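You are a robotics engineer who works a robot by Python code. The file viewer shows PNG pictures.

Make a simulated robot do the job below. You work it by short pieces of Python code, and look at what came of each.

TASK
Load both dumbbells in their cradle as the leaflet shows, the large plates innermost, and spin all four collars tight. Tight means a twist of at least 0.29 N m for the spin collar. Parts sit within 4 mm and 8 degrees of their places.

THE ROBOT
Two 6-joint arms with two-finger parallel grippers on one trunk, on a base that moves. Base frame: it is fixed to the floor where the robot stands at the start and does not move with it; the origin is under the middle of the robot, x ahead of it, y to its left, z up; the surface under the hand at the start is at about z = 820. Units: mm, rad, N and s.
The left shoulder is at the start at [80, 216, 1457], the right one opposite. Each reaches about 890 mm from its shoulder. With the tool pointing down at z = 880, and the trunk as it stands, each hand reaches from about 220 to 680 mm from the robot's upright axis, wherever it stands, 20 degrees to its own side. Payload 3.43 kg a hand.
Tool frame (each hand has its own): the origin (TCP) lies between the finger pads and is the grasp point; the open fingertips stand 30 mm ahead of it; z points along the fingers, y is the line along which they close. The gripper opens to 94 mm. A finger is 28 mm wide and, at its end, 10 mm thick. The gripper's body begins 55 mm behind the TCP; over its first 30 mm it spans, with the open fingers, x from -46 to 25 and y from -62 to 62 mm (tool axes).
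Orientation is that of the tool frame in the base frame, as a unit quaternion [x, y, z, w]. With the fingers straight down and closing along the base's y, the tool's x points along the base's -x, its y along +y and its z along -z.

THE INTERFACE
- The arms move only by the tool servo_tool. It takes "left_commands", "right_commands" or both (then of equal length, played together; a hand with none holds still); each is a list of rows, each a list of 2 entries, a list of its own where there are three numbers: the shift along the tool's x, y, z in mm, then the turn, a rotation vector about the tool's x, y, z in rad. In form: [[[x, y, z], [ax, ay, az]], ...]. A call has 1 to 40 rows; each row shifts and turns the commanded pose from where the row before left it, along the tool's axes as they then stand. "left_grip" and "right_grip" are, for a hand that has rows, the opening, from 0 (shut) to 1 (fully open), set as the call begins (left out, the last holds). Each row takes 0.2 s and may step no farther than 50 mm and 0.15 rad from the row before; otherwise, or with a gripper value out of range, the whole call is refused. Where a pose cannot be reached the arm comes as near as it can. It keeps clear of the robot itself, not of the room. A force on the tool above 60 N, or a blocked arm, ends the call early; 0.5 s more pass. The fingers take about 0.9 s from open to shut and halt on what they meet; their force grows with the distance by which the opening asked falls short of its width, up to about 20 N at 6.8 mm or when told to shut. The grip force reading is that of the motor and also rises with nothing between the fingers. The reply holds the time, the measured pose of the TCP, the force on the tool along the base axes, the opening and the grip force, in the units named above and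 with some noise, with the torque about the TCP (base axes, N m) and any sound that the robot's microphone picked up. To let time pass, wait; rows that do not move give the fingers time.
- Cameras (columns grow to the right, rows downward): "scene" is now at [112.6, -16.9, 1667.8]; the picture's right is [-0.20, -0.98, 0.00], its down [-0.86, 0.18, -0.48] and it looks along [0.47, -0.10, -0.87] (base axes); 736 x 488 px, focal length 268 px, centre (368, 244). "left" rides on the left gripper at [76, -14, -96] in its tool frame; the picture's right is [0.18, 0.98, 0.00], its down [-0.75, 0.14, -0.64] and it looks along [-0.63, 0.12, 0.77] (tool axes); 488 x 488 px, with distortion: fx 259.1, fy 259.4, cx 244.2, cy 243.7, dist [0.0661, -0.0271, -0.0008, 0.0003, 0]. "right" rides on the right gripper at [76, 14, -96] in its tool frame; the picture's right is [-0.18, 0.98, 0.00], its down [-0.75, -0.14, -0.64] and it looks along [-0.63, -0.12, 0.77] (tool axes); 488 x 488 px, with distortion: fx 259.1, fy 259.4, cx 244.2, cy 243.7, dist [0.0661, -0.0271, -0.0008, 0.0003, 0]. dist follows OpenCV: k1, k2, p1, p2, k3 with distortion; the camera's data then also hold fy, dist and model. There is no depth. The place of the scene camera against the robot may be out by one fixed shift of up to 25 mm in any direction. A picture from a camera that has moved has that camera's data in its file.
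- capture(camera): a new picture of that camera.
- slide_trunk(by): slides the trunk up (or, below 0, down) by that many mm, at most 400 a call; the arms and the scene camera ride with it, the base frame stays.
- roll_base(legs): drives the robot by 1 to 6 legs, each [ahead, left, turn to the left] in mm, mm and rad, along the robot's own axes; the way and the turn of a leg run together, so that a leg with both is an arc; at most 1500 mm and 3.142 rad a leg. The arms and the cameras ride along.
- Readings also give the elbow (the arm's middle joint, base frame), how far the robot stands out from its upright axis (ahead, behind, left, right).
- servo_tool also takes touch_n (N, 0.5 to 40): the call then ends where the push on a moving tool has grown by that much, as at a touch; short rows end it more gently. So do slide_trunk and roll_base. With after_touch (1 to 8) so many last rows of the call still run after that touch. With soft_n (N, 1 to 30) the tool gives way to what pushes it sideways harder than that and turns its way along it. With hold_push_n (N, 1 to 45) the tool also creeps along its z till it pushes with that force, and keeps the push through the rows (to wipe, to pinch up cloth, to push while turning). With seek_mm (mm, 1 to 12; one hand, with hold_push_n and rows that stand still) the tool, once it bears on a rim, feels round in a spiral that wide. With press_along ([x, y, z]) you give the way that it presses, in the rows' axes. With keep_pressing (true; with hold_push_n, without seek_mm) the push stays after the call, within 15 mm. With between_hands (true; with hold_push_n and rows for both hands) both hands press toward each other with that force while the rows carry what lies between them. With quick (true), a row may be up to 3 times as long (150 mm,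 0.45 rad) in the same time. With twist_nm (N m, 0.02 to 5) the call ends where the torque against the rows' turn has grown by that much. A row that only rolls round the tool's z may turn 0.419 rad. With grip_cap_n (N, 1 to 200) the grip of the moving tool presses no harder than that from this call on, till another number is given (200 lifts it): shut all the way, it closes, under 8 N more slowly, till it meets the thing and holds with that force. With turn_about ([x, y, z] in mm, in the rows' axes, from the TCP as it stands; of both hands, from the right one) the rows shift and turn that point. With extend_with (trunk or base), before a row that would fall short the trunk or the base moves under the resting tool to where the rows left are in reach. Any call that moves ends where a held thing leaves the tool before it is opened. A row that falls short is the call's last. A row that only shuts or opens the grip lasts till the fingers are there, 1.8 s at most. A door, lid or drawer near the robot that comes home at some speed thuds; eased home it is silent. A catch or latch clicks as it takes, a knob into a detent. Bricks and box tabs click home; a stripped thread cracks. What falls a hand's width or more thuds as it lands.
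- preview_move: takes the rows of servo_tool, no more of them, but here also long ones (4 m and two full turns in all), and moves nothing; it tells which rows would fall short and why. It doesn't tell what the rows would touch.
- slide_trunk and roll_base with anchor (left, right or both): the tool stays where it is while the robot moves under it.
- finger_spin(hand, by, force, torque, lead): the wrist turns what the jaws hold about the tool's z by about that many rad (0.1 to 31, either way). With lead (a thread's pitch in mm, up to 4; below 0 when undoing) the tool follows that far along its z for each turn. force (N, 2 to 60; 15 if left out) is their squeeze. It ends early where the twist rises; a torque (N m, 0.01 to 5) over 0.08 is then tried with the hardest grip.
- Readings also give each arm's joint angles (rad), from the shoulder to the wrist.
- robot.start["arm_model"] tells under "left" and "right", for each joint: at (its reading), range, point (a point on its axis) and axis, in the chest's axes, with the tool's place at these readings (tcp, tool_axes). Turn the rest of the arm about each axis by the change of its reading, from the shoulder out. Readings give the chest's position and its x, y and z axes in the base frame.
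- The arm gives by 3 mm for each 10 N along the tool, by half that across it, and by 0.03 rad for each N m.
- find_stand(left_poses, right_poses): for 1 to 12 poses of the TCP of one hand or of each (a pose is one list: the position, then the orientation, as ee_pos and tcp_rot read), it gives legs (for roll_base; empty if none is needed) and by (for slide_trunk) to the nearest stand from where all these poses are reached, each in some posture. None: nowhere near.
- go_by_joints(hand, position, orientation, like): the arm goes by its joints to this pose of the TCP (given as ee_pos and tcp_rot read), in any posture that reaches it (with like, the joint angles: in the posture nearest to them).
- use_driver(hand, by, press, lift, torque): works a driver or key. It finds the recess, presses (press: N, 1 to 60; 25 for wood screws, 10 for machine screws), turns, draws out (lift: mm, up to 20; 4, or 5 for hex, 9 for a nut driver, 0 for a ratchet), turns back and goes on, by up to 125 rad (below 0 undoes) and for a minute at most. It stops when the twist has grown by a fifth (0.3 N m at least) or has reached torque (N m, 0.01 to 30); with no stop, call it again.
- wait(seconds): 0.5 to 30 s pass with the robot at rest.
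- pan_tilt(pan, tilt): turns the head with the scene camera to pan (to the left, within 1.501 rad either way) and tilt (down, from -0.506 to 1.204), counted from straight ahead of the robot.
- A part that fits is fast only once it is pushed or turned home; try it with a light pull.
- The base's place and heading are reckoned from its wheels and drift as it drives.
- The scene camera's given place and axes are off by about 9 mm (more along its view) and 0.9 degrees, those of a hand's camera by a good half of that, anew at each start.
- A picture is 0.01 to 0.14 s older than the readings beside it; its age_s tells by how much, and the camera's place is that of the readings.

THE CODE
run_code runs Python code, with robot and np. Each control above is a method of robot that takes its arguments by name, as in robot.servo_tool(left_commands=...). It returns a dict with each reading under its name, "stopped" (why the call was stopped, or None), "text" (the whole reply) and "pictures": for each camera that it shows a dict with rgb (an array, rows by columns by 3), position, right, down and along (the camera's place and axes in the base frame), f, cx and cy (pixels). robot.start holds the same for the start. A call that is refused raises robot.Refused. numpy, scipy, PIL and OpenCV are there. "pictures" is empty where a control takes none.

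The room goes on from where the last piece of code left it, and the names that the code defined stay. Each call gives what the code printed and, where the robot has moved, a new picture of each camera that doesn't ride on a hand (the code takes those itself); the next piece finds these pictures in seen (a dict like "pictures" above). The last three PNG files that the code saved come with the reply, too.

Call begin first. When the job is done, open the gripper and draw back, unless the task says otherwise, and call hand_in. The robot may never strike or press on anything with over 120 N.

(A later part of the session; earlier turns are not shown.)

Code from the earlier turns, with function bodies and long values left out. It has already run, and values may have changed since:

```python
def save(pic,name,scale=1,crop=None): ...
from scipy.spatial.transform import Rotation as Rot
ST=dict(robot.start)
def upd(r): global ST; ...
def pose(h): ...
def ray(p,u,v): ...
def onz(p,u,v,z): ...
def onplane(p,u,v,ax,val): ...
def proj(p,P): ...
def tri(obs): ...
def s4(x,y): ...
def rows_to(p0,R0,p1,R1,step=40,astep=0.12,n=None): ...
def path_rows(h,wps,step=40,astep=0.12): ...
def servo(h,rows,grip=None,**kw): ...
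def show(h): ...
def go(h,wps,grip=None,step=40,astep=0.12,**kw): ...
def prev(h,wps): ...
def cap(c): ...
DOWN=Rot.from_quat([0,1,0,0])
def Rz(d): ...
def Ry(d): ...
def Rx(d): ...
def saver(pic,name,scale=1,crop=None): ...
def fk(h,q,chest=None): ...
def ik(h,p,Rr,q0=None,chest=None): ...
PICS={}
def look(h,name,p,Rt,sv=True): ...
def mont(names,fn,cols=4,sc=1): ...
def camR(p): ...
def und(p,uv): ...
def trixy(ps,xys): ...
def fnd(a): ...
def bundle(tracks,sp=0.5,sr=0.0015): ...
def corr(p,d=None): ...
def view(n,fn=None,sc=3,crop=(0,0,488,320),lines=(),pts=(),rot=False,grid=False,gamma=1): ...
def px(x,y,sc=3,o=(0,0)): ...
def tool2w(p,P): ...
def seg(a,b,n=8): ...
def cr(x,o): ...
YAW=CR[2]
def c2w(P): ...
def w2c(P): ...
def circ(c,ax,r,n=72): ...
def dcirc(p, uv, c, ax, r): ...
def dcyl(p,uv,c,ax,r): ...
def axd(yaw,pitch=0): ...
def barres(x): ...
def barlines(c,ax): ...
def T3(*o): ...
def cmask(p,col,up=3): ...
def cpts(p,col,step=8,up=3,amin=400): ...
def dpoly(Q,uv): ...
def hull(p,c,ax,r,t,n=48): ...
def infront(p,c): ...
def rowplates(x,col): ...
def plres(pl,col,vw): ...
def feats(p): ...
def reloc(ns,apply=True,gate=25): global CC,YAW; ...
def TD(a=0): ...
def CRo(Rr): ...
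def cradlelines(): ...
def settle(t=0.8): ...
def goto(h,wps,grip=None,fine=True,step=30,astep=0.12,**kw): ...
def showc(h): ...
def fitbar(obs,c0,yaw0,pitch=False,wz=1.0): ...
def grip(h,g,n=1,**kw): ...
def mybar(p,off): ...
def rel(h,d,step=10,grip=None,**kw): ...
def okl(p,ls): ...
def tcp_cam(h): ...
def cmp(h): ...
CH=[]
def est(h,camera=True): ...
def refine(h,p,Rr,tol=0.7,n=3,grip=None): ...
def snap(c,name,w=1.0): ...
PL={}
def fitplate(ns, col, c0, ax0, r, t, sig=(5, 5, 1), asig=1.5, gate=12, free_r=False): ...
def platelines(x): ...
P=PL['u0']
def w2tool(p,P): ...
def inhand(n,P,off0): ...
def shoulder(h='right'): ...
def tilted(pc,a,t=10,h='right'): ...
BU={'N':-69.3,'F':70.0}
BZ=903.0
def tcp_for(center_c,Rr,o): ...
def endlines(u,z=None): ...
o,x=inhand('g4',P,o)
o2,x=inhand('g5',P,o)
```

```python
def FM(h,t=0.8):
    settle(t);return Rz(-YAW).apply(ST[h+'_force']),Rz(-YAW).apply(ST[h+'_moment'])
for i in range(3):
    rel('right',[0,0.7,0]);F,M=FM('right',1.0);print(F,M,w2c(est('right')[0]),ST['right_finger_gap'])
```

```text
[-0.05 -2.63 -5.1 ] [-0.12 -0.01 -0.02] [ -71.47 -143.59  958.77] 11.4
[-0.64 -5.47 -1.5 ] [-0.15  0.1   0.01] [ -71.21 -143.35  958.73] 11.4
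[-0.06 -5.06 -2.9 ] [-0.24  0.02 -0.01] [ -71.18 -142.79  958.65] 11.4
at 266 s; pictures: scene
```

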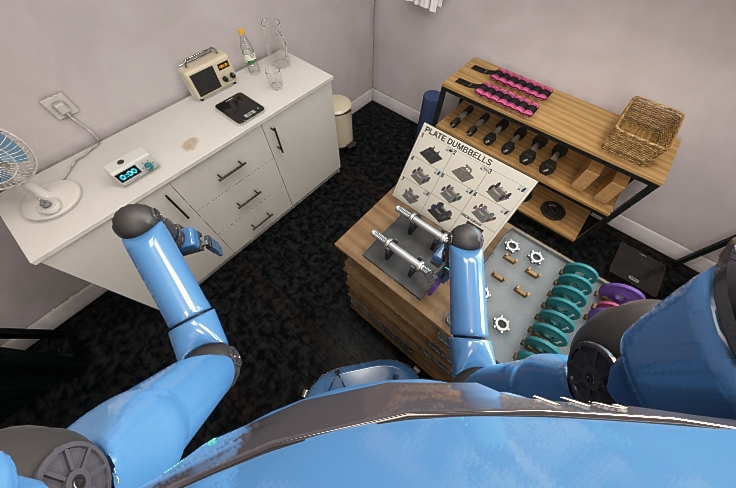

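```python
def insert(h,sgn,vtarget,W,fmax=6,nmax=40,verbose=True,big=4.0):
    # sgn: direction of travel along v
    for i in range(nmax):
        F,M=FM(h,0.6);p=w2c(est(h,False)[0]);fa=-sgn*F[1];fl=np.array([F[0],F[2]+W])
        if verbose:print(i,p.round(1),'axial %.1f'%fa,fl.round(1),M.round(2))
        rem=sgn*(vtarget-p[1])
        if rem<0.5:return True
        d=np.zeros(3)
        if abs(fl[0])>0.7:d[0]=np.clip(0.25*fl[0],-1,1)
        if abs(fl[1])>0.7:d[2]=np.clip(0.35*fl[1],-1.5,1.5)
        d[1]=sgn*(min(rem,big) if fa<1.5 else min(rem,1.0) if fa<fmax*0.6 else 0.3 if fa<fmax else -0.4)
        rel(h,d,1.4,touch_n=7)
    return False
insert('right',1,-125,7.3,nmax=14,big=2.5)
```

```text
0 [ -71.3 -142.8  958.5] axial 4.8 [0.2 5.5] [-0.23 -0.   -0.01]
1 [ -70.6 -141.4  960.1] axial 1.6 [-0.4  2.4] [-0.07  0.01 -0.02]
2 [ -71.3 -140.2  961.5] axial 1.9 [1.  1.4] [-0.14 -0.03  0.  ]
3 [ -71.3 -140.2  961.5] axial 2.5 [0.2 1.6] [-0.11 -0.02  0.01]
4 [ -70.2 -139.4  962.7] axial -0.9 [-0.4 -0.6] [0.03 0.04 0.02]
5 [ -70.  -136.4  962. ] axial -0.1 [-1.5 -0.9] [ 0.01  0.07 -0.01]
6 [ -71.2 -133.   962.5] axial -0.2 [ 0.2 -0.5] [ 0.   -0.04 -0.02]
7 [ -72.1 -131.8  962.1] axial 0.3 [-0.6  0.4] [0.   0.   0.01]
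8 [ -70.  -128.9  962.5] axial 0.1 [-0.   0.2] [0.04 0.01 0.02]
9 [ -70.1 -126.4  961.5] axial -0.0 [-0.2  0.4] [0.   0.02 0.01]
10 [ -70.4 -125.1  961.3] axial 0.3 [0.4 0.5] [-0.02  0.02 -0.02]
at 280 s; pictures: scene
```

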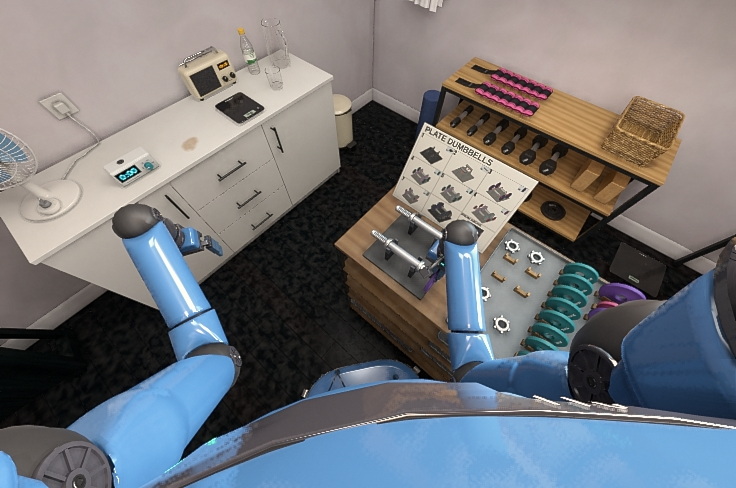

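```python
insert('right',1,-80,7.3,nmax=14,big=8)
r=rel('right',[0,8,0],1,touch_n=4);print(FM('right'));showc('right')
snap('right','g6',0);o2,x=inhand('g6',P,o)
view('g6','g6.png',lines=platelines(x)+okl(PICS['g6'],endlines(BU['N'])))
```

```text
0 [ -70.2 -124.9  961.3] axial 0.1 [0.2 1.2] [0.01 0.01 0.  ]
1 [ -70.  -116.2  962. ] axial 0.2 [-1.8  0.3] [0.02 0.06 0.  ]
2 [ -70.  -108.5  962.1] axial 0.4 [0.1 0. ] [-0.01  0.01  0.03]
3 [ -71.  -101.5  962.9] axial -0.3 [ 0.8 -0.7] [ 0.02 -0.03  0.02]
4 [-72.2 -93.4 961.3] axial 0.5 [-0.1 -0.3] [0.04 0.01 0.03]
5 [-71.2 -86.4 962.9] axial 0.7 [ 0.5 -0.5] [0.01 0.03 0.01]
6 [-71.1 -78.6 961.7] axial 0.0 [-0.3 -0.7] [ 0.01  0.03 -0.01]
STOPPED stopped in row 7 (right hand): the force on the tool changed by as much as was asked; the commanded pose now lies on the row's line, as far along as the tool got
(array([ 0.56, -0.3 , -7.  ]), array([-0.02,  0.  , -0.02]))
right c [-69.25 -75.97 962.3 ] x [-1.  0. -0.] z [ 0.   -0.01 -1.  ] F [ 0.6 -0.3 -7. ] M [-0.02  0.   -0.02] gap 11.4 gf 20.1 q [ 0.11 -0.01  0.    1.79 -0.01 -1.78  0.79] trunk 1501.1
plate fit [-69.35 -78.33 906.65  88.22  -0.37  55.05  10.02] n 174 inl 0.52
in hand [-0.69 -1.34 55.64]
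at 296 s; pictures: scene, g6.png
```

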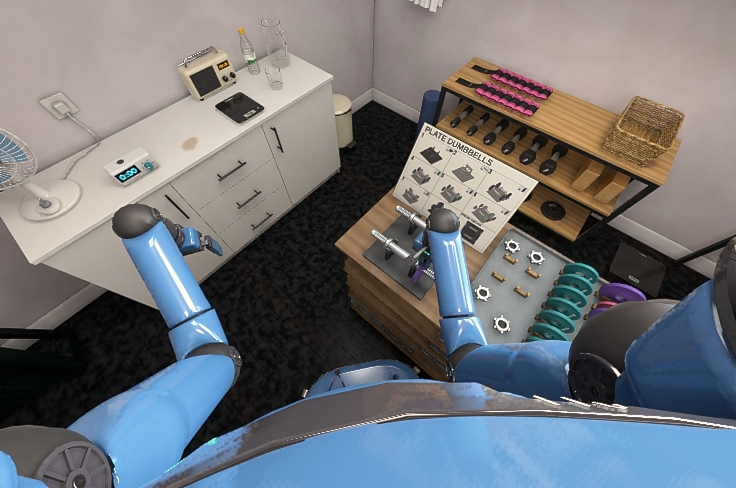

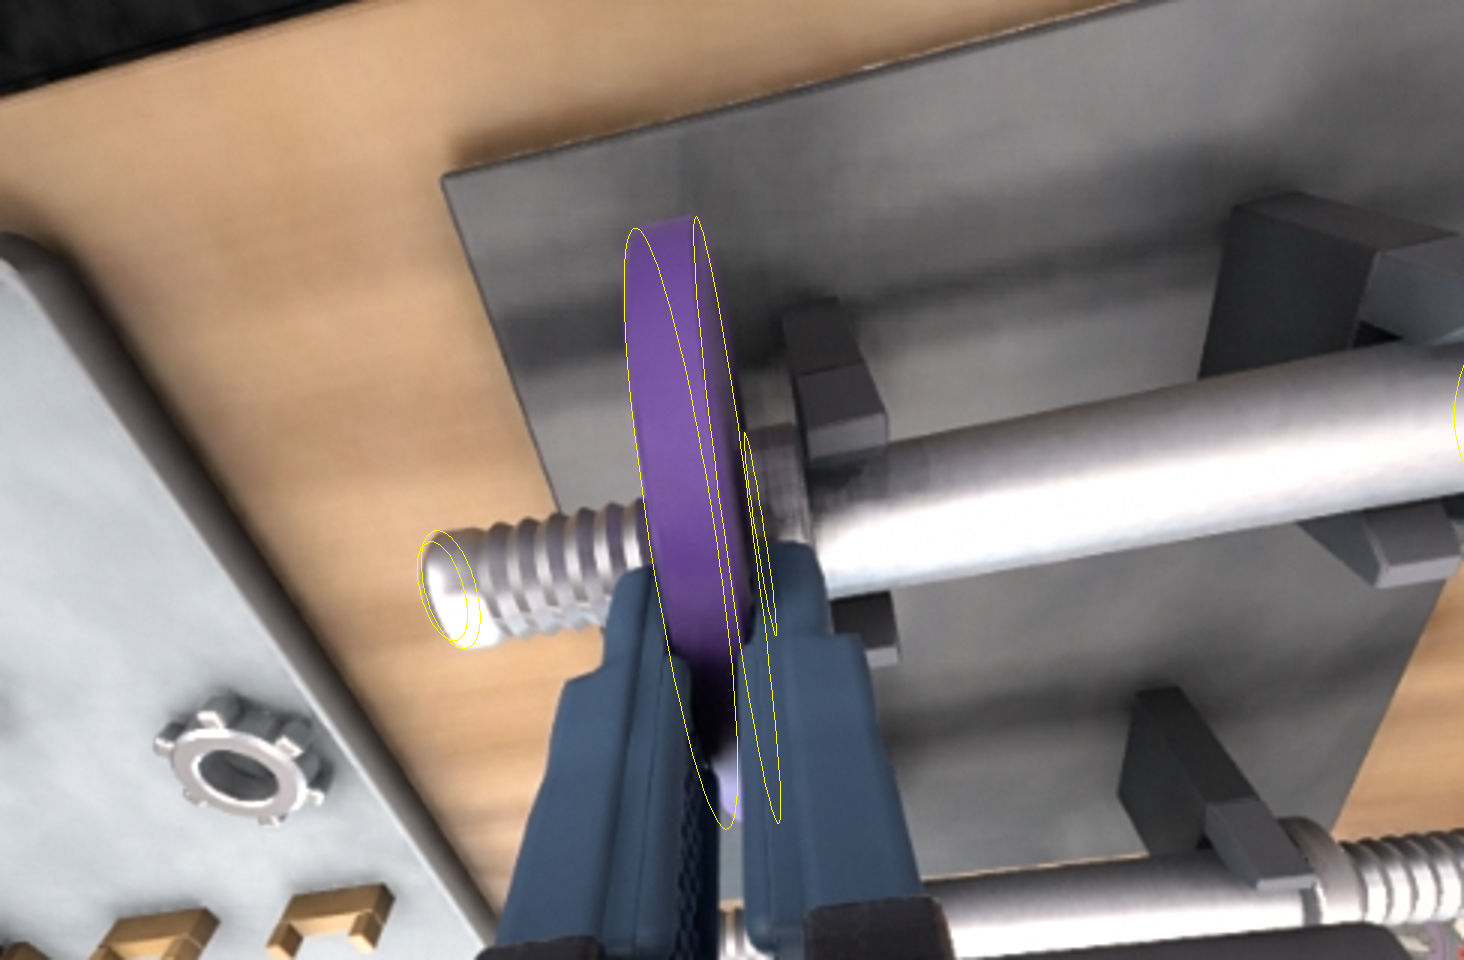

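```python
rel('right',[0,0,-1.5]);print(FM('right'))
grip('right',28/94);settle(0.6);showc('right')
rel('right',[0,0,55],15);snap('right','g7');showc('right')
x=fitplate(['g7'],'purple',np.array([BU['N'],-76,903.]),90,55.05,10.3,gate=8)
view('g7','g7.png',lines=platelines(x)+okl(PICS['g7'],endlines(BU['N'])))
```

```text
(array([ 0.13,  1.91, -2.9 ]), array([0.05, 0.  , 0.02]))
right c [-71.49 -77.21 960.2 ] x [-1.  0. -0.] z [ 0. -0. -1.] F [ 0.3 -1.   0.6] M [-0.   -0.01  0.01] gap 28.3 gf 0.1 q [ 0.11 -0.02  0.    1.79 -0.   -1.77  0.79] trunk 1500.8
right c [ -70.82  -75.09 1015.6 ] x [-1.  0. -0.] z [ 0. -0. -1.] F [-0.5  0.1 -0.1] M [-0.02 -0.01  0.04] gap 28.3 gf 0.1 q [ 0.1   0.01  0.    1.93 -0.01 -1.95  0.79] trunk 1500.8
plate fit [-69.39 -78.58 903.21  89.42  -1.14  55.05  10.31] n 214 inl 0.71
at 302 s; pictures: scene, g7.png
```

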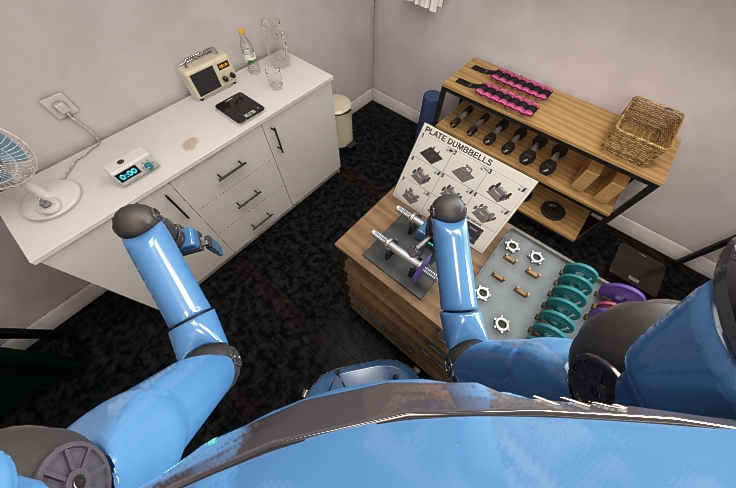

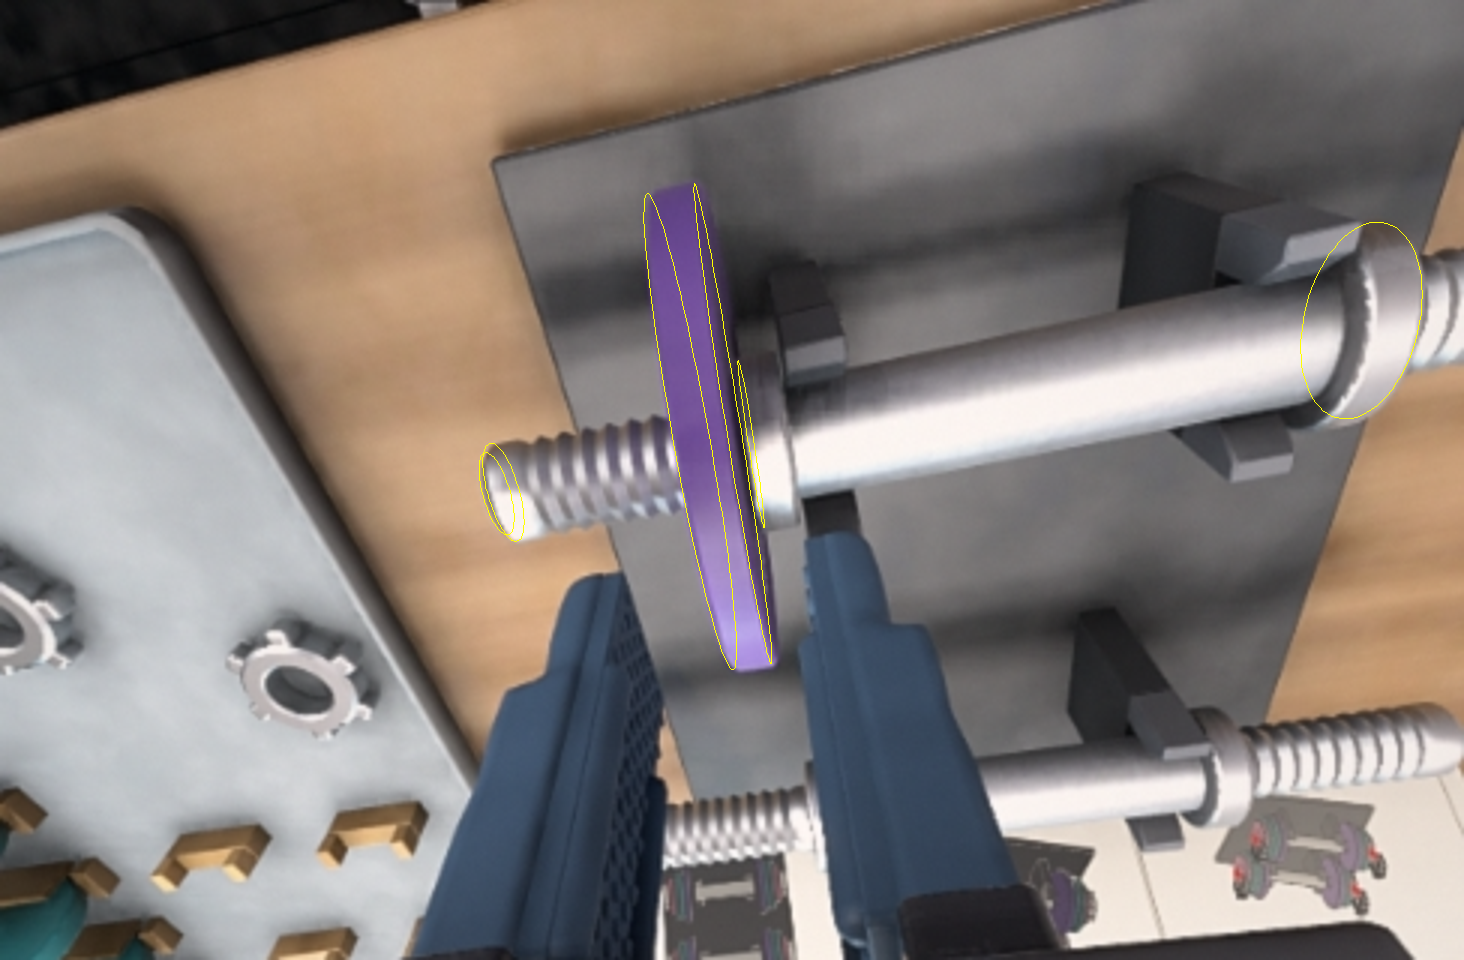

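```python
def trunk_to(zt,anchor='right'):
    d=zt-ST['chest position'][2]
    if abs(d)<8:return
    d=min(d,ST['trunk travel left (down, up)'][1]-2)
    r=upd(robot.slide_trunk(by=float(d),anchor=anchor) if anchor else robot.slide_trunk(by=float(d)));CH.clear()
    if r['stopped']:print('TRUNK',r['stopped'])
    settle()
WT={'purple':7.35,'teal':4.9,'pink':2.45};GD={'purple':55,'teal':51,'pink':49}
def radius(c): return np.hypot(c[0]+318,c[1]+325)
def pick(k,zc=1058):
    P=PL[k];c=P['c'].copy();gd=GD[P['col']];r=radius(c)
    tl=10 if r>640 else 0
    Rg=Rz(YAW)*Rx(-tl)*Rz(-90)*DOWN
    T=1500 if r<555 else 1465 if r<585 else 1390 if r<640 else 1350
    hi=tilted([c[0],c[1]+(25 if tl else 0),zc],-90,13 if r>600 else 9)
    cur=w2c(pose('right')[0])
    wps=[]
    if cur[1]>-230: wps.append(tilted([60,-250,1060],-30,9))
    if c[0]<50: wps.append(tilted([60,-450,zc],-75,9))
    goto('right',wps+[hi],grip=32/94,fine=False,step=35)
    trunk_to(T)
    top=P['r']+30+12
    goto('right',[(c2w(c)-Rg.apply([0,0,top+25]),Rg)],fine=False);snap('right','g0')
    goto('right',[(c2w(c)-Rg.apply([0,0,top]),Rg)],fine=False);snap('right','g1')
    x=fitplate(['g0','g1'],P['col'],c,0,P['r'],P['t']);assert np.linalg.norm(x[:3]-c)<7
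    c=x[:3].copy();P['c2']=c
    r=goto('right',[(c2w(c)-Rg.apply([0,0,gd]),Rg)],step=12,touch_n=6);assert not r['stopped']
    snap('right','g2',0);o0,x=inhand('g2',P,[0,0,gd]);assert abs(o0[1])<3
    grip('right',0);settle(1.0);F,M=FM('right',0.5);print('gripped',ST['right_finger_gap'],F)
    assert 7<ST['right_finger_gap']<13
    r=rel('right',[0,0,40],8,touch_n=14);assert not r['stopped']
    F,M=FM('right',0.6);print('weight',F,ST['right_finger_gap']);assert abs(F[2]+WT[P['col']])<2.5
    p=w2c(pose('right')[0])
    goto('right',[(c2w([p[0],p[1],min(p[2]+45,1020)]),Rg),hi],fine=False,step=20)
    trunk_to(1500)
    P['o']=o0;return o0
END={('N',-1):np.array([-69.7,906.3]),('N',1):np.array([-69.7,905.5]),('F',-1):np.array([70.,905.5]),('F',1):np.array([70.,905.5])}
def carry(k,bar,side):
    P=PL[k];o=P['o']*[1,0,1];u,z=END[bar,side];cur=w2c(pose('right')[0]);wps=[]
    if cur[0]<50: wps.append(tilted([60,-450,1058],-75,9))
    wps.append(tilted([60,-280,1060],-30,9))
    va=side*156
    if side<0:
        wps+=[(c2w([0.7*u+15,-205,990]),TD(0)),(c2w([u,-175,z+o[2]]),TD(0))]
        goto('right',wps,fine=False,step=28,astep=0.1)
    else:
        wps+=[tilted([30,-180,1080],-10,13),tilted([0,0,1080],0,13),tilted([0,170,1070],0,11)]
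        goto('right',wps,fine=False,step=28,astep=0.1)
        if bar=='F':
            trunk_to(1420,None)
            goto('right',[(c2w([u-20,168,z+o[2]+10]),TD(0))],fine=False,step=20)
        else:
            goto('right',[(c2w([u,172,z+o[2]+50]),TD(0)),(c2w([u,170,z+o[2]]),TD(0))],fine=False,step=20)
    goto('right',[(tcp_for([u,va,z],TD(0),o),TD(0))],step=10)
    snap('right','g4',0);showc('right')
    o1,x=inhand('g4',P,o);P['o1']=o1
    view('g4','g4.png',lines=platelines(x)+okl(PICS['g4'],endlines(BU[bar])))
pick('u1');carry('u1','N',1)
```

```text
plate fit [  68.36 -613.36  883.5     0.46    0.55   55.05   10.25] n 432 inl 0.88
plate fit [  67.14 -613.07  881.93    0.57    0.41   55.05   10.26] n 265 inl 0.94
in hand [-0.18  0.23 56.48]
gripped 11.5 [0.46 0.33 2.8 ]
weight [ 0.15 -0.33 -7.5 ] 11.5
right c [-69.72 156.31 962.4 ] x [-1.    0.    0.01] z [-0.01 -0.   -1.  ] F [-0.5 -0.1 -7.3] M [ 0.02 -0.   -0.01] gap 11.5 gf 19.5 q [-0.2   0.56  0.    0.99  0.   -1.55  1.09] trunk 1501.3
plate fit [-70.01 154.63 904.54  90.45  -0.13  55.05   9.8 ] n 285 inl 0.46
in hand [-0.42 -0.7  58.03]
at 338 s; pictures: scene, g4.png
```

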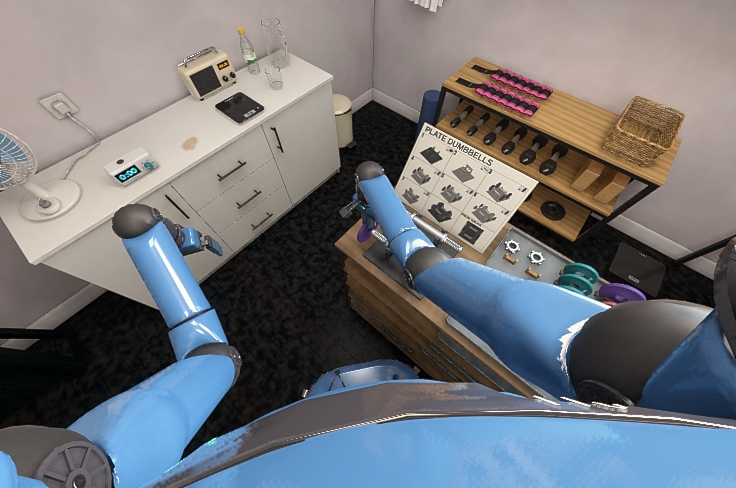

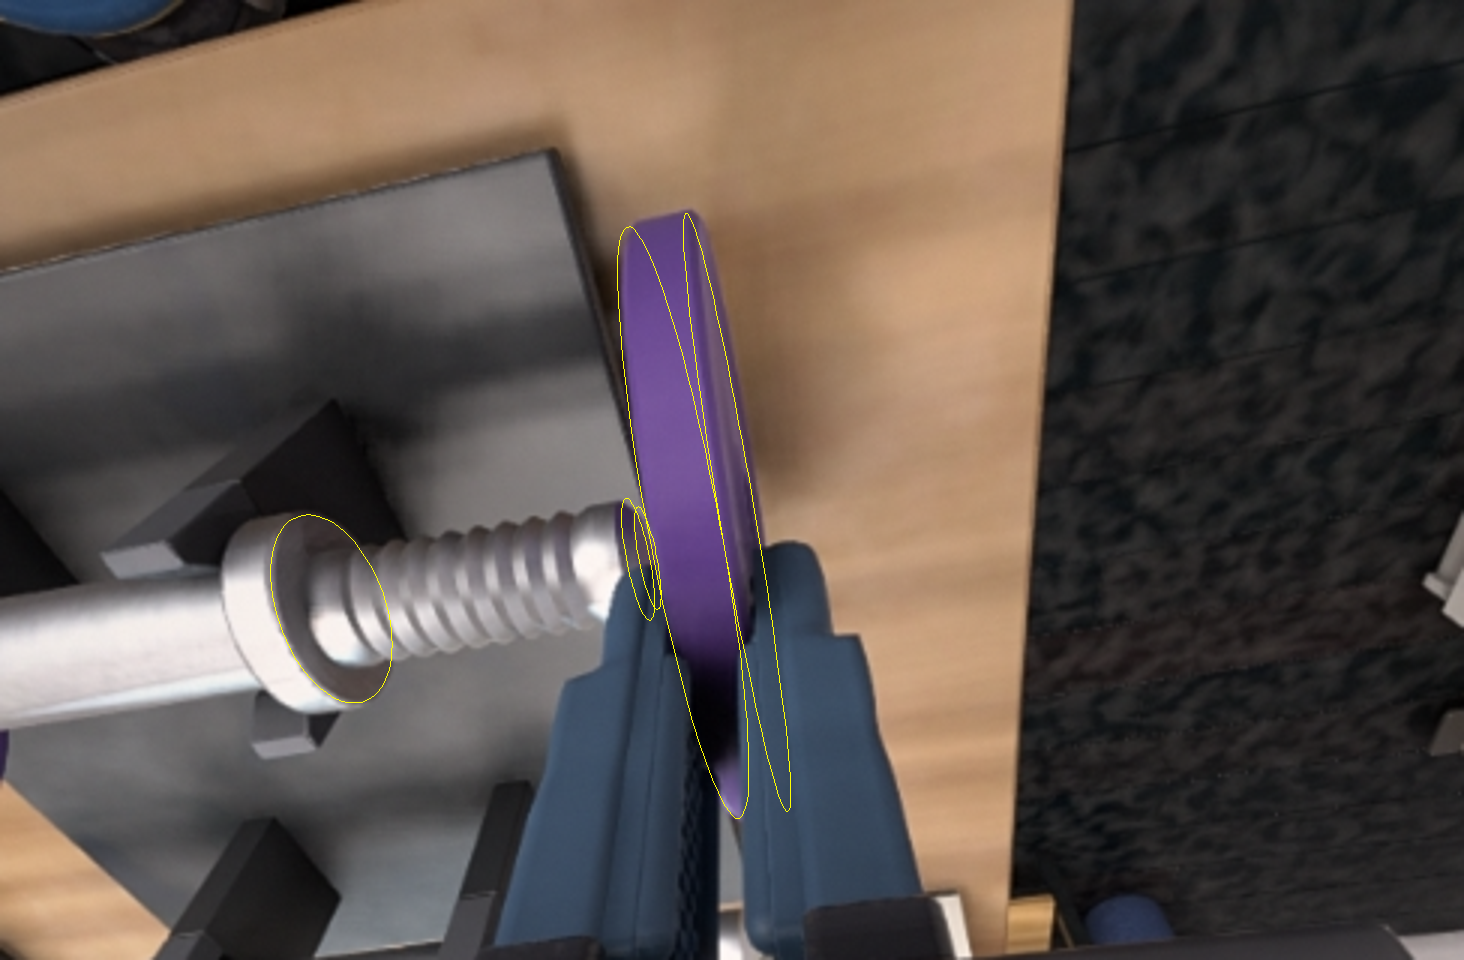

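```python
rel('right',[0.6,-8,0.3],2,touch_n=4)
ok=insert('right',-1,126,7.35,nmax=22,big=2.0)
print(ok)
if ok:
    insert('right',-1,81,7.35,nmax=14,big=8)
    r=rel('right',[0,-9,0],1,touch_n=4);print(FM('right'));showc('right')
view(snap('right','g6',0),'g6.png',lines=okl(PICS['g6'],endlines(BU['N'])))
```

```text
0 [-70.4 148.6 963.1] axial -0.7 [-0.5 -0.1] [ 0.02 -0.   -0.04]
1 [-70.9 146.  962.4] axial 0.1 [-0.8 -1. ] [-0.02  0.01  0.02]
2 [-70.5 144.  961.7] axial 0.1 [ 0.7 -0.6] [0.   0.01 0.  ]
3 [-70.7 143.4 962.5] axial 1.1 [-0.5  0.5] [-0.01 -0.01  0.01]
4 [-69.  140.9 962.3] axial -0.2 [-0.  -0.1] [-0.02 -0.01  0.03]
5 [-69.3 139.9 962.4] axial 1.0 [-0.6 -0.2] [ 0.07 -0.01  0.  ]
6 [-69.8 137.6 963.2] axial -0.4 [-0.7  0. ] [-0.01  0.02 -0.01]
7 [-70.6 135.2 962.1] axial -0.4 [ 0.7 -0.4] [-0.01  0.01 -0.06]
8 [-71.8 133.1 963.3] axial -0.4 [ 0.3 -0.8] [-0.02  0.01 -0.01]
9 [-69.8 131.4 962. ] axial -0.2 [ 1.5 -0.7] [0.   0.02 0.03]
10 [-69.  129.3 962.9] axial 0.5 [-0.1 -0.2] [0.03 0.08 0.02]
11 [-69.7 126.9 962.8] axial -0.3 [-0.2 -0.2] [0.01 0.01 0.02]
12 [-70.  126.4 963. ] axial 0.6 [-0.2 -0.5] [-0.01 -0.01 -0.02]
True
0 [-69.8 126.9 963.5] axial 0.1 [ 0.2 -1.1] [ 0.   -0.04  0.02]
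1 [-70.4 118.6 963.2] axial 0.6 [-0.1 -1. ] [ 0.05 -0.03  0.  ]
2 [-70.9 109.9 962.2] axial -0.3 [0.  0.2] [ 0.01 -0.04  0.04]
3 [-70.  103.  962.2] axial 0.4 [ 0.9 -0.2] [-0.03  0.01  0.  ]
4 [-70.6  95.4 961.3] axial -0.1 [-0.6  2.6] [0.05 0.01 0.01]
5 [-70.4  87.8 962.8] axial 0.6 [-0.1 -0.2] [0.03 0.02 0.  ]
6 [-70.7  79.6 961.6] axial -0.4 [ 0.7 -0.4] [-0.04 -0.07 -0.03]
STOPPED stopped in row 9 (right hand): the force on the tool changed by as much as was asked; the commanded pose now lies on the row's line, as far along as the tool got
(array([-0.75,  3.28, -6.7 ]), array([0.11, 0.05, 0.01]))
right c [-70.72  76.72 961.8 ] x [-1. -0. -0.] z [ 0.  0. -1.] F [-0.8  3.3 -6.7] M [0.11 0.05 0.01] gap 11.5 gf 19.7 q [-0.12  0.32  0.    1.36  0.   -1.68  1.01] trunk 1501.3
at 373 s; pictures: scene, g6.png
```

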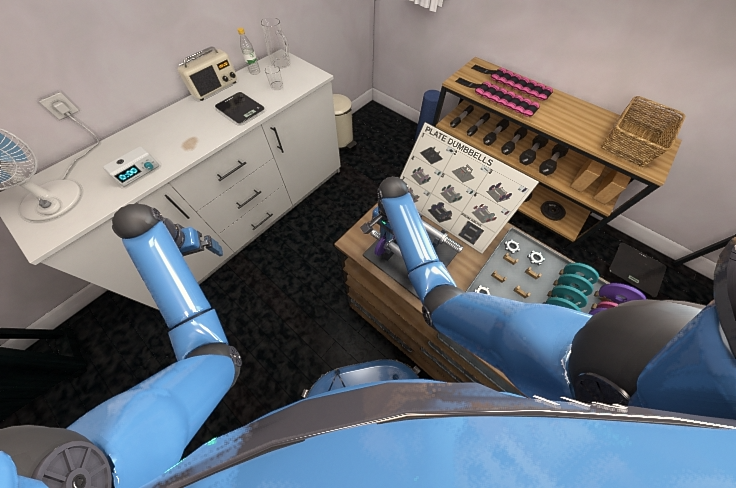

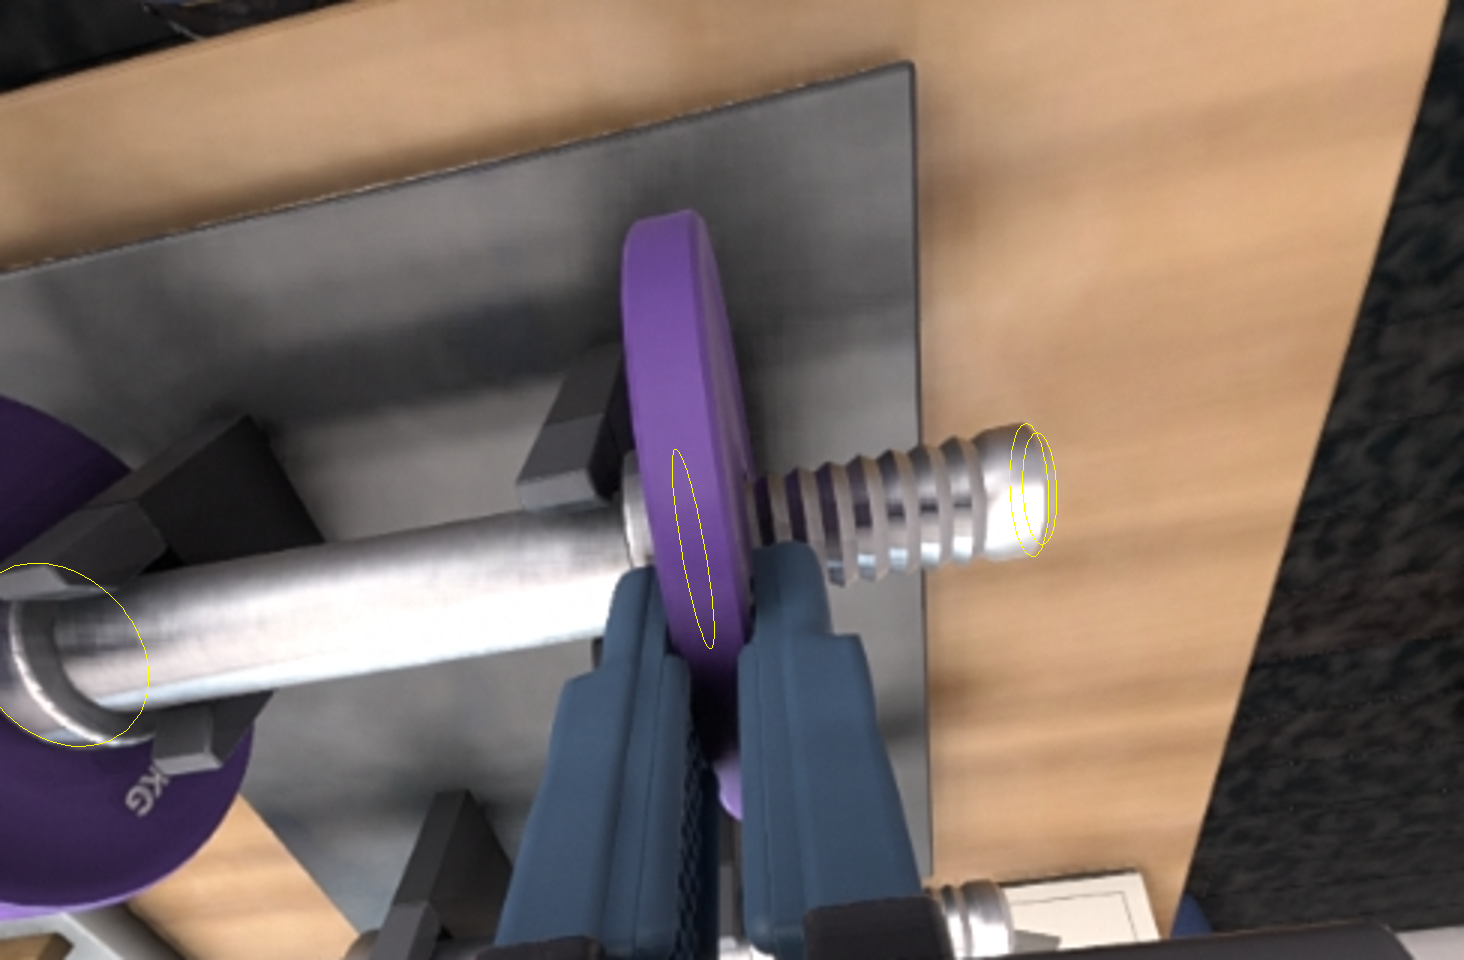

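```python
END['N',1]=np.array([-69.9,906.0]);END['F',1][1]=906;END['F',-1][1]=906
def release_up(g=28,dz=-1.2):
    rel('right',[0,0,dz]);grip('right',g/94);settle(0.6)
    p=w2c(pose('right')[0]);rel('right',[0,0,1012-p[2]],15,touch_n=6)
def leave():
    if ST['chest position'][2]<1480:
        trunk_to(1500,None)
    p=w2c(pose('right')[0])
    if p[1]>-50: goto('right',[tilted([0.5*p[0]+10,p[1]-30,1050],0,9),tilted([30,-150,1055],-10,9)],fine=False,step=35)
release_up();view(snap('right','g7'),'g7.png');leave()
pick('u2');carry('u2','F',-1)
```

```text
plate fit [ 172.39 -612.83  883.59    0.46    0.55   55.05   10.29] n 423 inl 0.98
plate fit [ 172.54 -612.86  881.42    0.67    0.45   55.05   10.28] n 263 inl 0.94
in hand [-0.46 -0.23 56.67]
gripped 14.9 [-0.8   0.65  0.4 ]
Traceback (most recent call last):
  File "code45", line 12, in <module>
    pick('u2');carry('u2','F',-1)
    ~~~~^^^^^^
  File "code43", line 31, in pick
    assert 7<ST['right_finger_gap']<13
           ^^^^^^^^^^^^^^^^^^^^^^^^^^^
AssertionError
at 400 s; pictures: scene, g7.png
```

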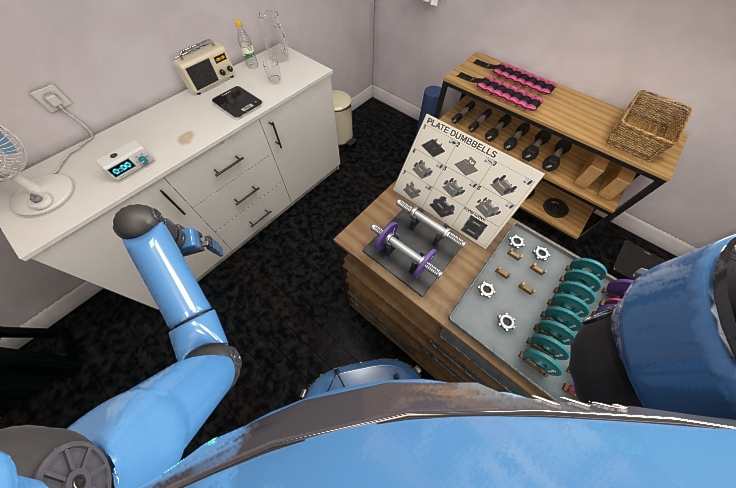

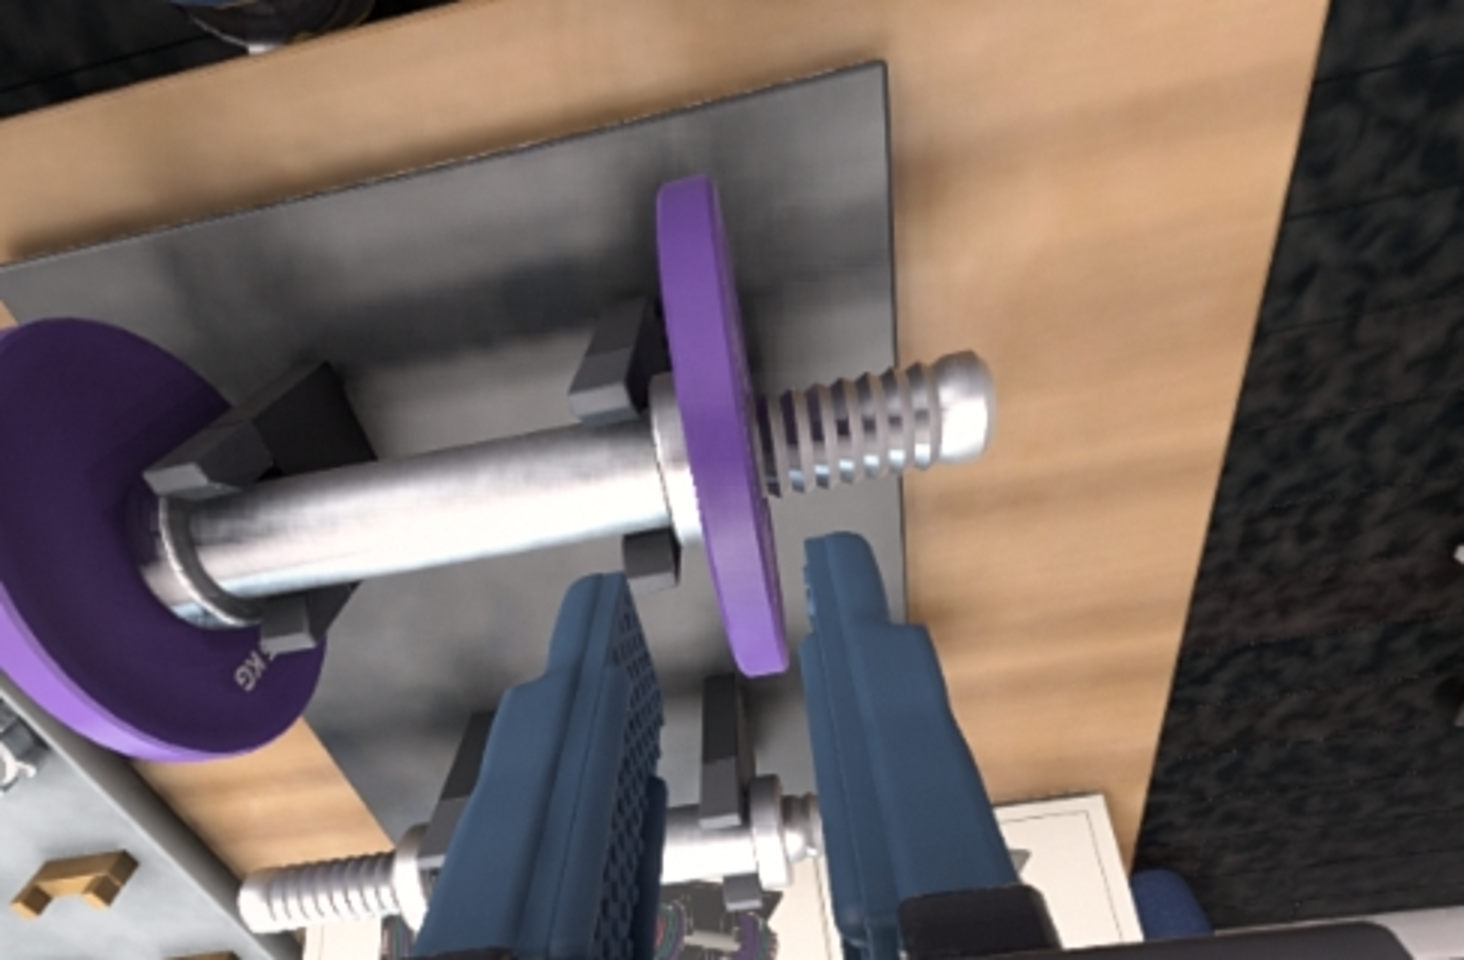

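```python
GD={'purple':57.5,'teal':52,'pink':47}
def pick(k,zc=1060,resume=False):
    P=PL[k];c=P['c'].copy();gd=GD[P['col']];r=radius(c)
    tl=10 if r>640 else 0
    Rg=Rz(YAW)*Rx(-tl)*Rz(-90)*DOWN
    T=1500 if r<555 else 1465 if r<585 else 1390 if r<640 else 1350
    hi=tilted([c[0],c[1]+(25 if tl else 0),zc],-90,13 if r>600 else 9)
    if not resume:
        cur=w2c(pose('right')[0])
        wps=[]
        if cur[1]>-230: wps.append(tilted([60,-250,1060],-30,9))
        if c[0]<50: wps.append(tilted([60,-450,zc],-75,9))
        goto('right',wps+[hi],grip=32/94,fine=False,step=35)
        trunk_to(T)
        top=P['r']+30+12
        goto('right',[(c2w(c)-Rg.apply([0,0,top+25]),Rg)],fine=False);snap('right','g0')
        goto('right',[(c2w(c)-Rg.apply([0,0,top]),Rg)],fine=False);snap('right','g1')
        x=fitplate(['g0','g1'],P['col'],c,0,P['r'],P['t']);assert np.linalg.norm(x[:3]-c)<7
        c=x[:3].copy();P['c2']=c
        r=goto('right',[(c2w(c)-Rg.apply([0,0,gd]),Rg)],step=12,touch_n=6);assert not r['stopped']
    snap('right','g2',0);o0,x=inhand('g2',P,[0,0,gd]);assert abs(o0[1])<3
    grip('right',0);settle(0.6);F,M=FM('right',0.5);print('gripped',ST['right_finger_gap'],F)
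    assert 7<ST['right_finger_gap']<13
    r=rel('right',[0,0,40],8,touch_n=14);assert not r['stopped']
    F,M=FM('right',0.6);print('weight',F,ST['right_finger_gap']);assert abs(F[2]+WT[P['col']])<2.5
    p=w2c(pose('right')[0])
    goto('right',[(c2w([p[0],p[1],min(p[2]+45,1020)]),Rg),hi],fine=False,step=20)
    trunk_to(1500)
    P['o']=o0;return o0
grip('right',32/94);rel('right',[0,0,2.5]);settle()
pick('u2',resume=True);carry('u2','F',-1)
```

```text
plate fit [ 171.65 -613.04  881.96    0.72    0.44   55.05   10.29] n 260 inl 0.93
in hand [-0.64 -0.5  58.75]
gripped 11.1 [-1.28 -0.39 -0.1 ]
weight [-0.09  0.63 -7.2 ] 11.1
right c [  69.4 -156.2  966.1] x [-1.  0. -0.] z [ 0.    0.01 -1.  ] F [ 0.  -0.4 -7.5] M [ 0.01 -0.   -0.01] gap 11.1 gf 19.9 q [ 0.49  0.18  0.    1.57  0.   -1.75  0.41] trunk 1497.8
plate fit [  70.03 -156.25  906.67   89.66    0.55   55.05    9.92] n 159 inl 0.91
in hand [-0.78 -0.35 58.84]
at 422 s; pictures: scene, g4.png
```

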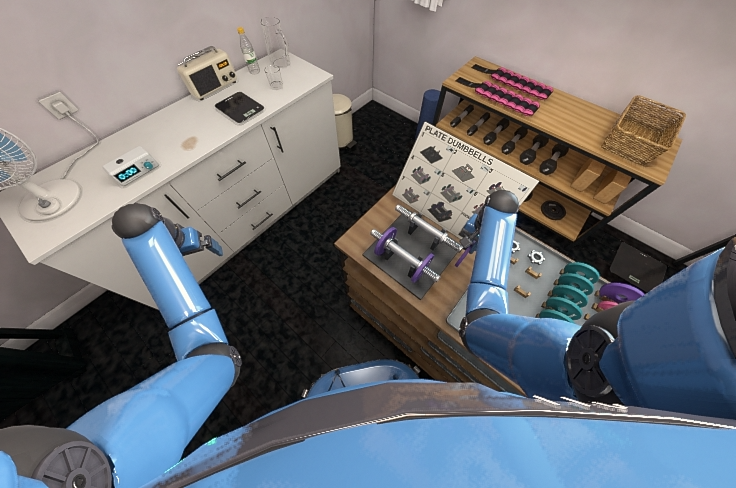

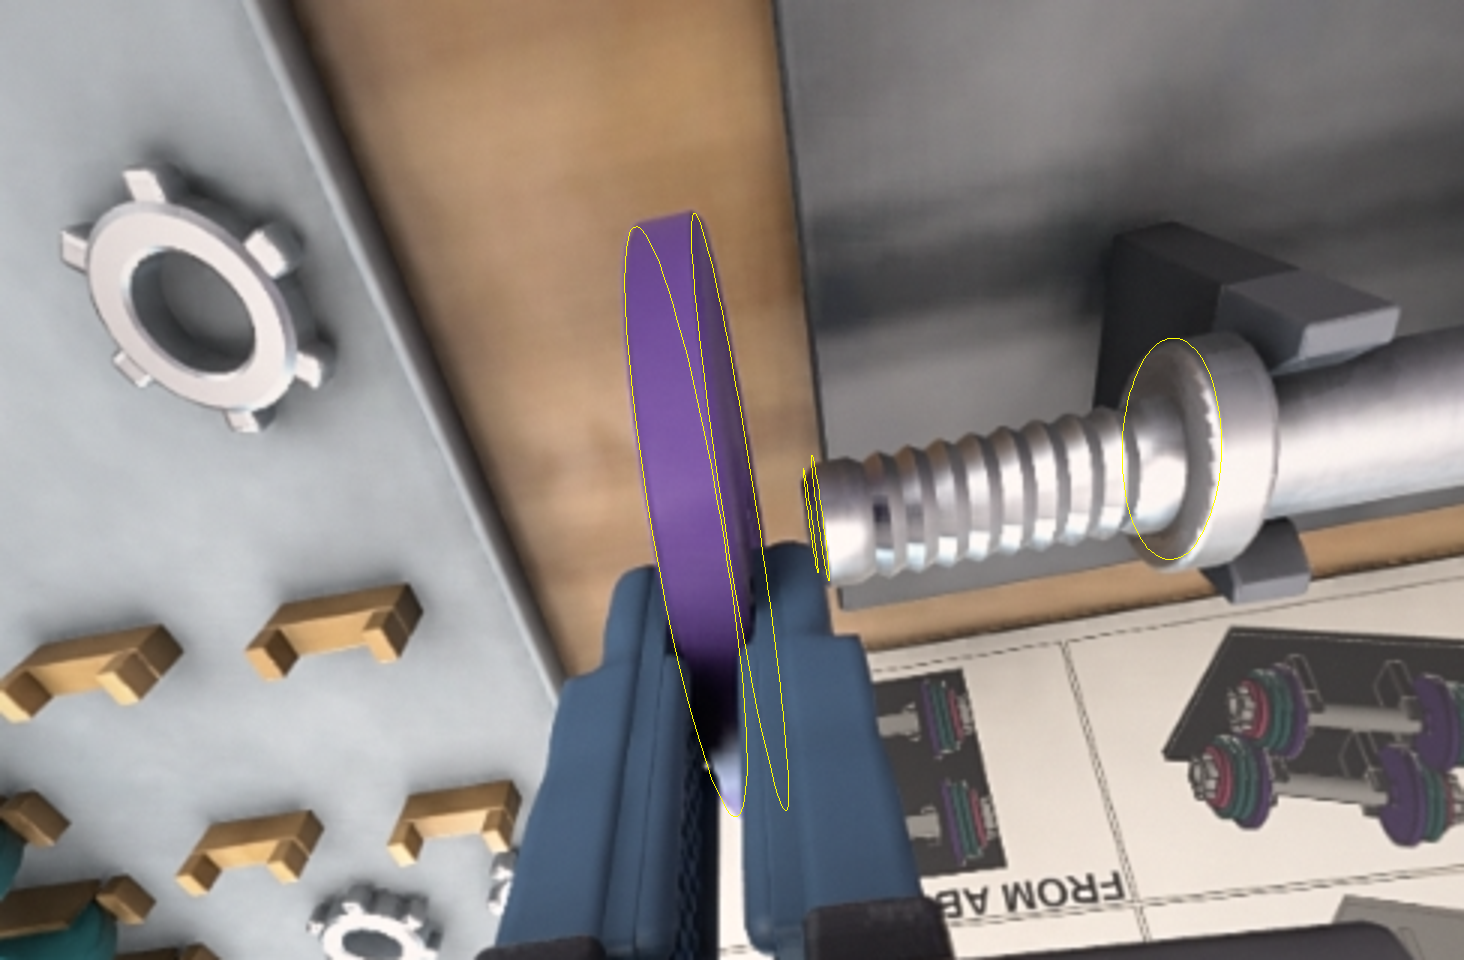

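```python
def insert(h,sgn,vtarget,W,fmax=6,nmax=40,verbose=True,big=4.0):
    global LOG;LOG=[]
    for i in range(nmax):
        F,M=FM(h,0.6);p=w2c(est(h,False)[0]);fa=-sgn*F[1];fl=np.array([F[0],F[2]+W])
        LOG.append(np.r_[p,fa,fl])
        if verbose and (fa>1.5 or np.abs(fl).max()>1.5):print(i,p.round(1),'axial %.1f'%fa,fl.round(1),M.round(2))
        rem=sgn*(vtarget-p[1])
        if rem<0.7:return True
        d=np.zeros(3)
        if abs(fl[0])>0.9:d[0]=np.clip(0.25*fl[0],-1,1)
        if abs(fl[1])>0.9:d[2]=np.clip(0.35*fl[1],-1.5,1.5)
        d[1]=sgn*(min(rem,big) if fa<1.5 else min(rem,1.0) if fa<fmax*0.6 else 0.3 if fa<fmax else -0.4)
        rel(h,d,1.4,touch_n=fmax+1)
    return False
def put(k,bar,side,vstop):
    P=PL[k];W=WT[P['col']];sg=-side
    rel('right',[0,sg*8,0],2,touch_n=4)
    ok=insert('right',sg,side*max(128,vstop),W,nmax=26,big=2.0);assert ok
    free=np.array(LOG)[-3:,:3].mean(0)
    if vstop<127:
        ok=insert('right',sg,side*vstop,W,nmax=14,big=7);assert ok
        free=np.vstack([free,np.array(LOG)[:,:3]]).mean(0)
    cen=free+Rz(-YAW).apply(TD(0).apply(P['o']*[1,0,1]));print('free centre',cen[[0,2]],'was',END[bar,side]);P['free']=cen
    return cen
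cen=put('u2','F',-1,81);END['F',-1]=cen[[0,2]]
r=rel('right',[0,9,0],1,touch_n=4);print(FM('right'));showc('right')
assert abs(w2c(pose('right')[0])[1])<79
release_up();view(snap('right','g7'),'g7.png');leave()
pick('u3');carry('u3','F',1)
```

```text
5 [  68.5 -140.3  964.5] axial 4.0 [-0.2 -1. ] [-0.24  0.   -0.01]
6 [  68.8 -139.6  963.7] axial 3.8 [ 0.9 -0.8] [-0.25 -0.04 -0.03]
7 [  68.8 -139.4  964.7] axial 2.5 [ 0.4 -2.8] [-0.19  0.02 -0.02]
12 [  69.9 -128.6  963.2] axial 0.2 [-0.5 -1.8] [-0.05  0.02  0.  ]
0 [  69.9 -128.6  963.2] axial 0.8 [-0.9 -2.2] [-0.1   0.02  0.  ]
free centre [ 70.34 904.14] was [ 70. 906.]
STOPPED stopped in row 10 (right hand): the force on the tool changed by as much as was asked; the commanded pose now lies on the row's line, as far along as the tool got
(array([-0.2 , -0.57, -6.9 ]), array([0.  , 0.  , 0.01]))
right c [ 69.61 -75.25 961.7 ] x [-1. -0.  0.] z [-0. -0. -1.] F [-0.2 -0.6 -6.9] M [0.   0.   0.01] gap 11.1 gf 19.9 q [ 0.33  0.29  0.    1.41 -0.   -1.71  0.57] trunk 1497.4
plate fit [ 275.9  -612.73  884.29    0.61    0.2    55.05   10.32] n 441 inl 0.81
plate fit [ 275.57 -612.65  884.12    0.61    0.09   55.05   10.23] n 266 inl 0.83
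in hand [ 1.58 -0.55 57.6 ]
gripped 11.6 [-0.75  0.33  0.3 ]
weight [-0.07 -0.39 -8.2 ] 11.6
right c [ 71.21 156.67 963.8 ] x [-1.   -0.01  0.  ] z [-0. -0. -1.] F [ 0.6 -0.1 -7.3] M [ 0.03 -0.01 -0.01] gap 11.6 gf 20.2 q [ 0.01  0.87  0.    0.68  0.   -1.55  0.88] trunk 1419.3
plate fit [ 69.57 155.73 904.57  90.83  -0.3   55.05   9.8 ] n 287 inl 0.42
in hand [ 1.65 -0.66 58.86]
at 510 s; pictures: scene, g7.png, g4.png
```

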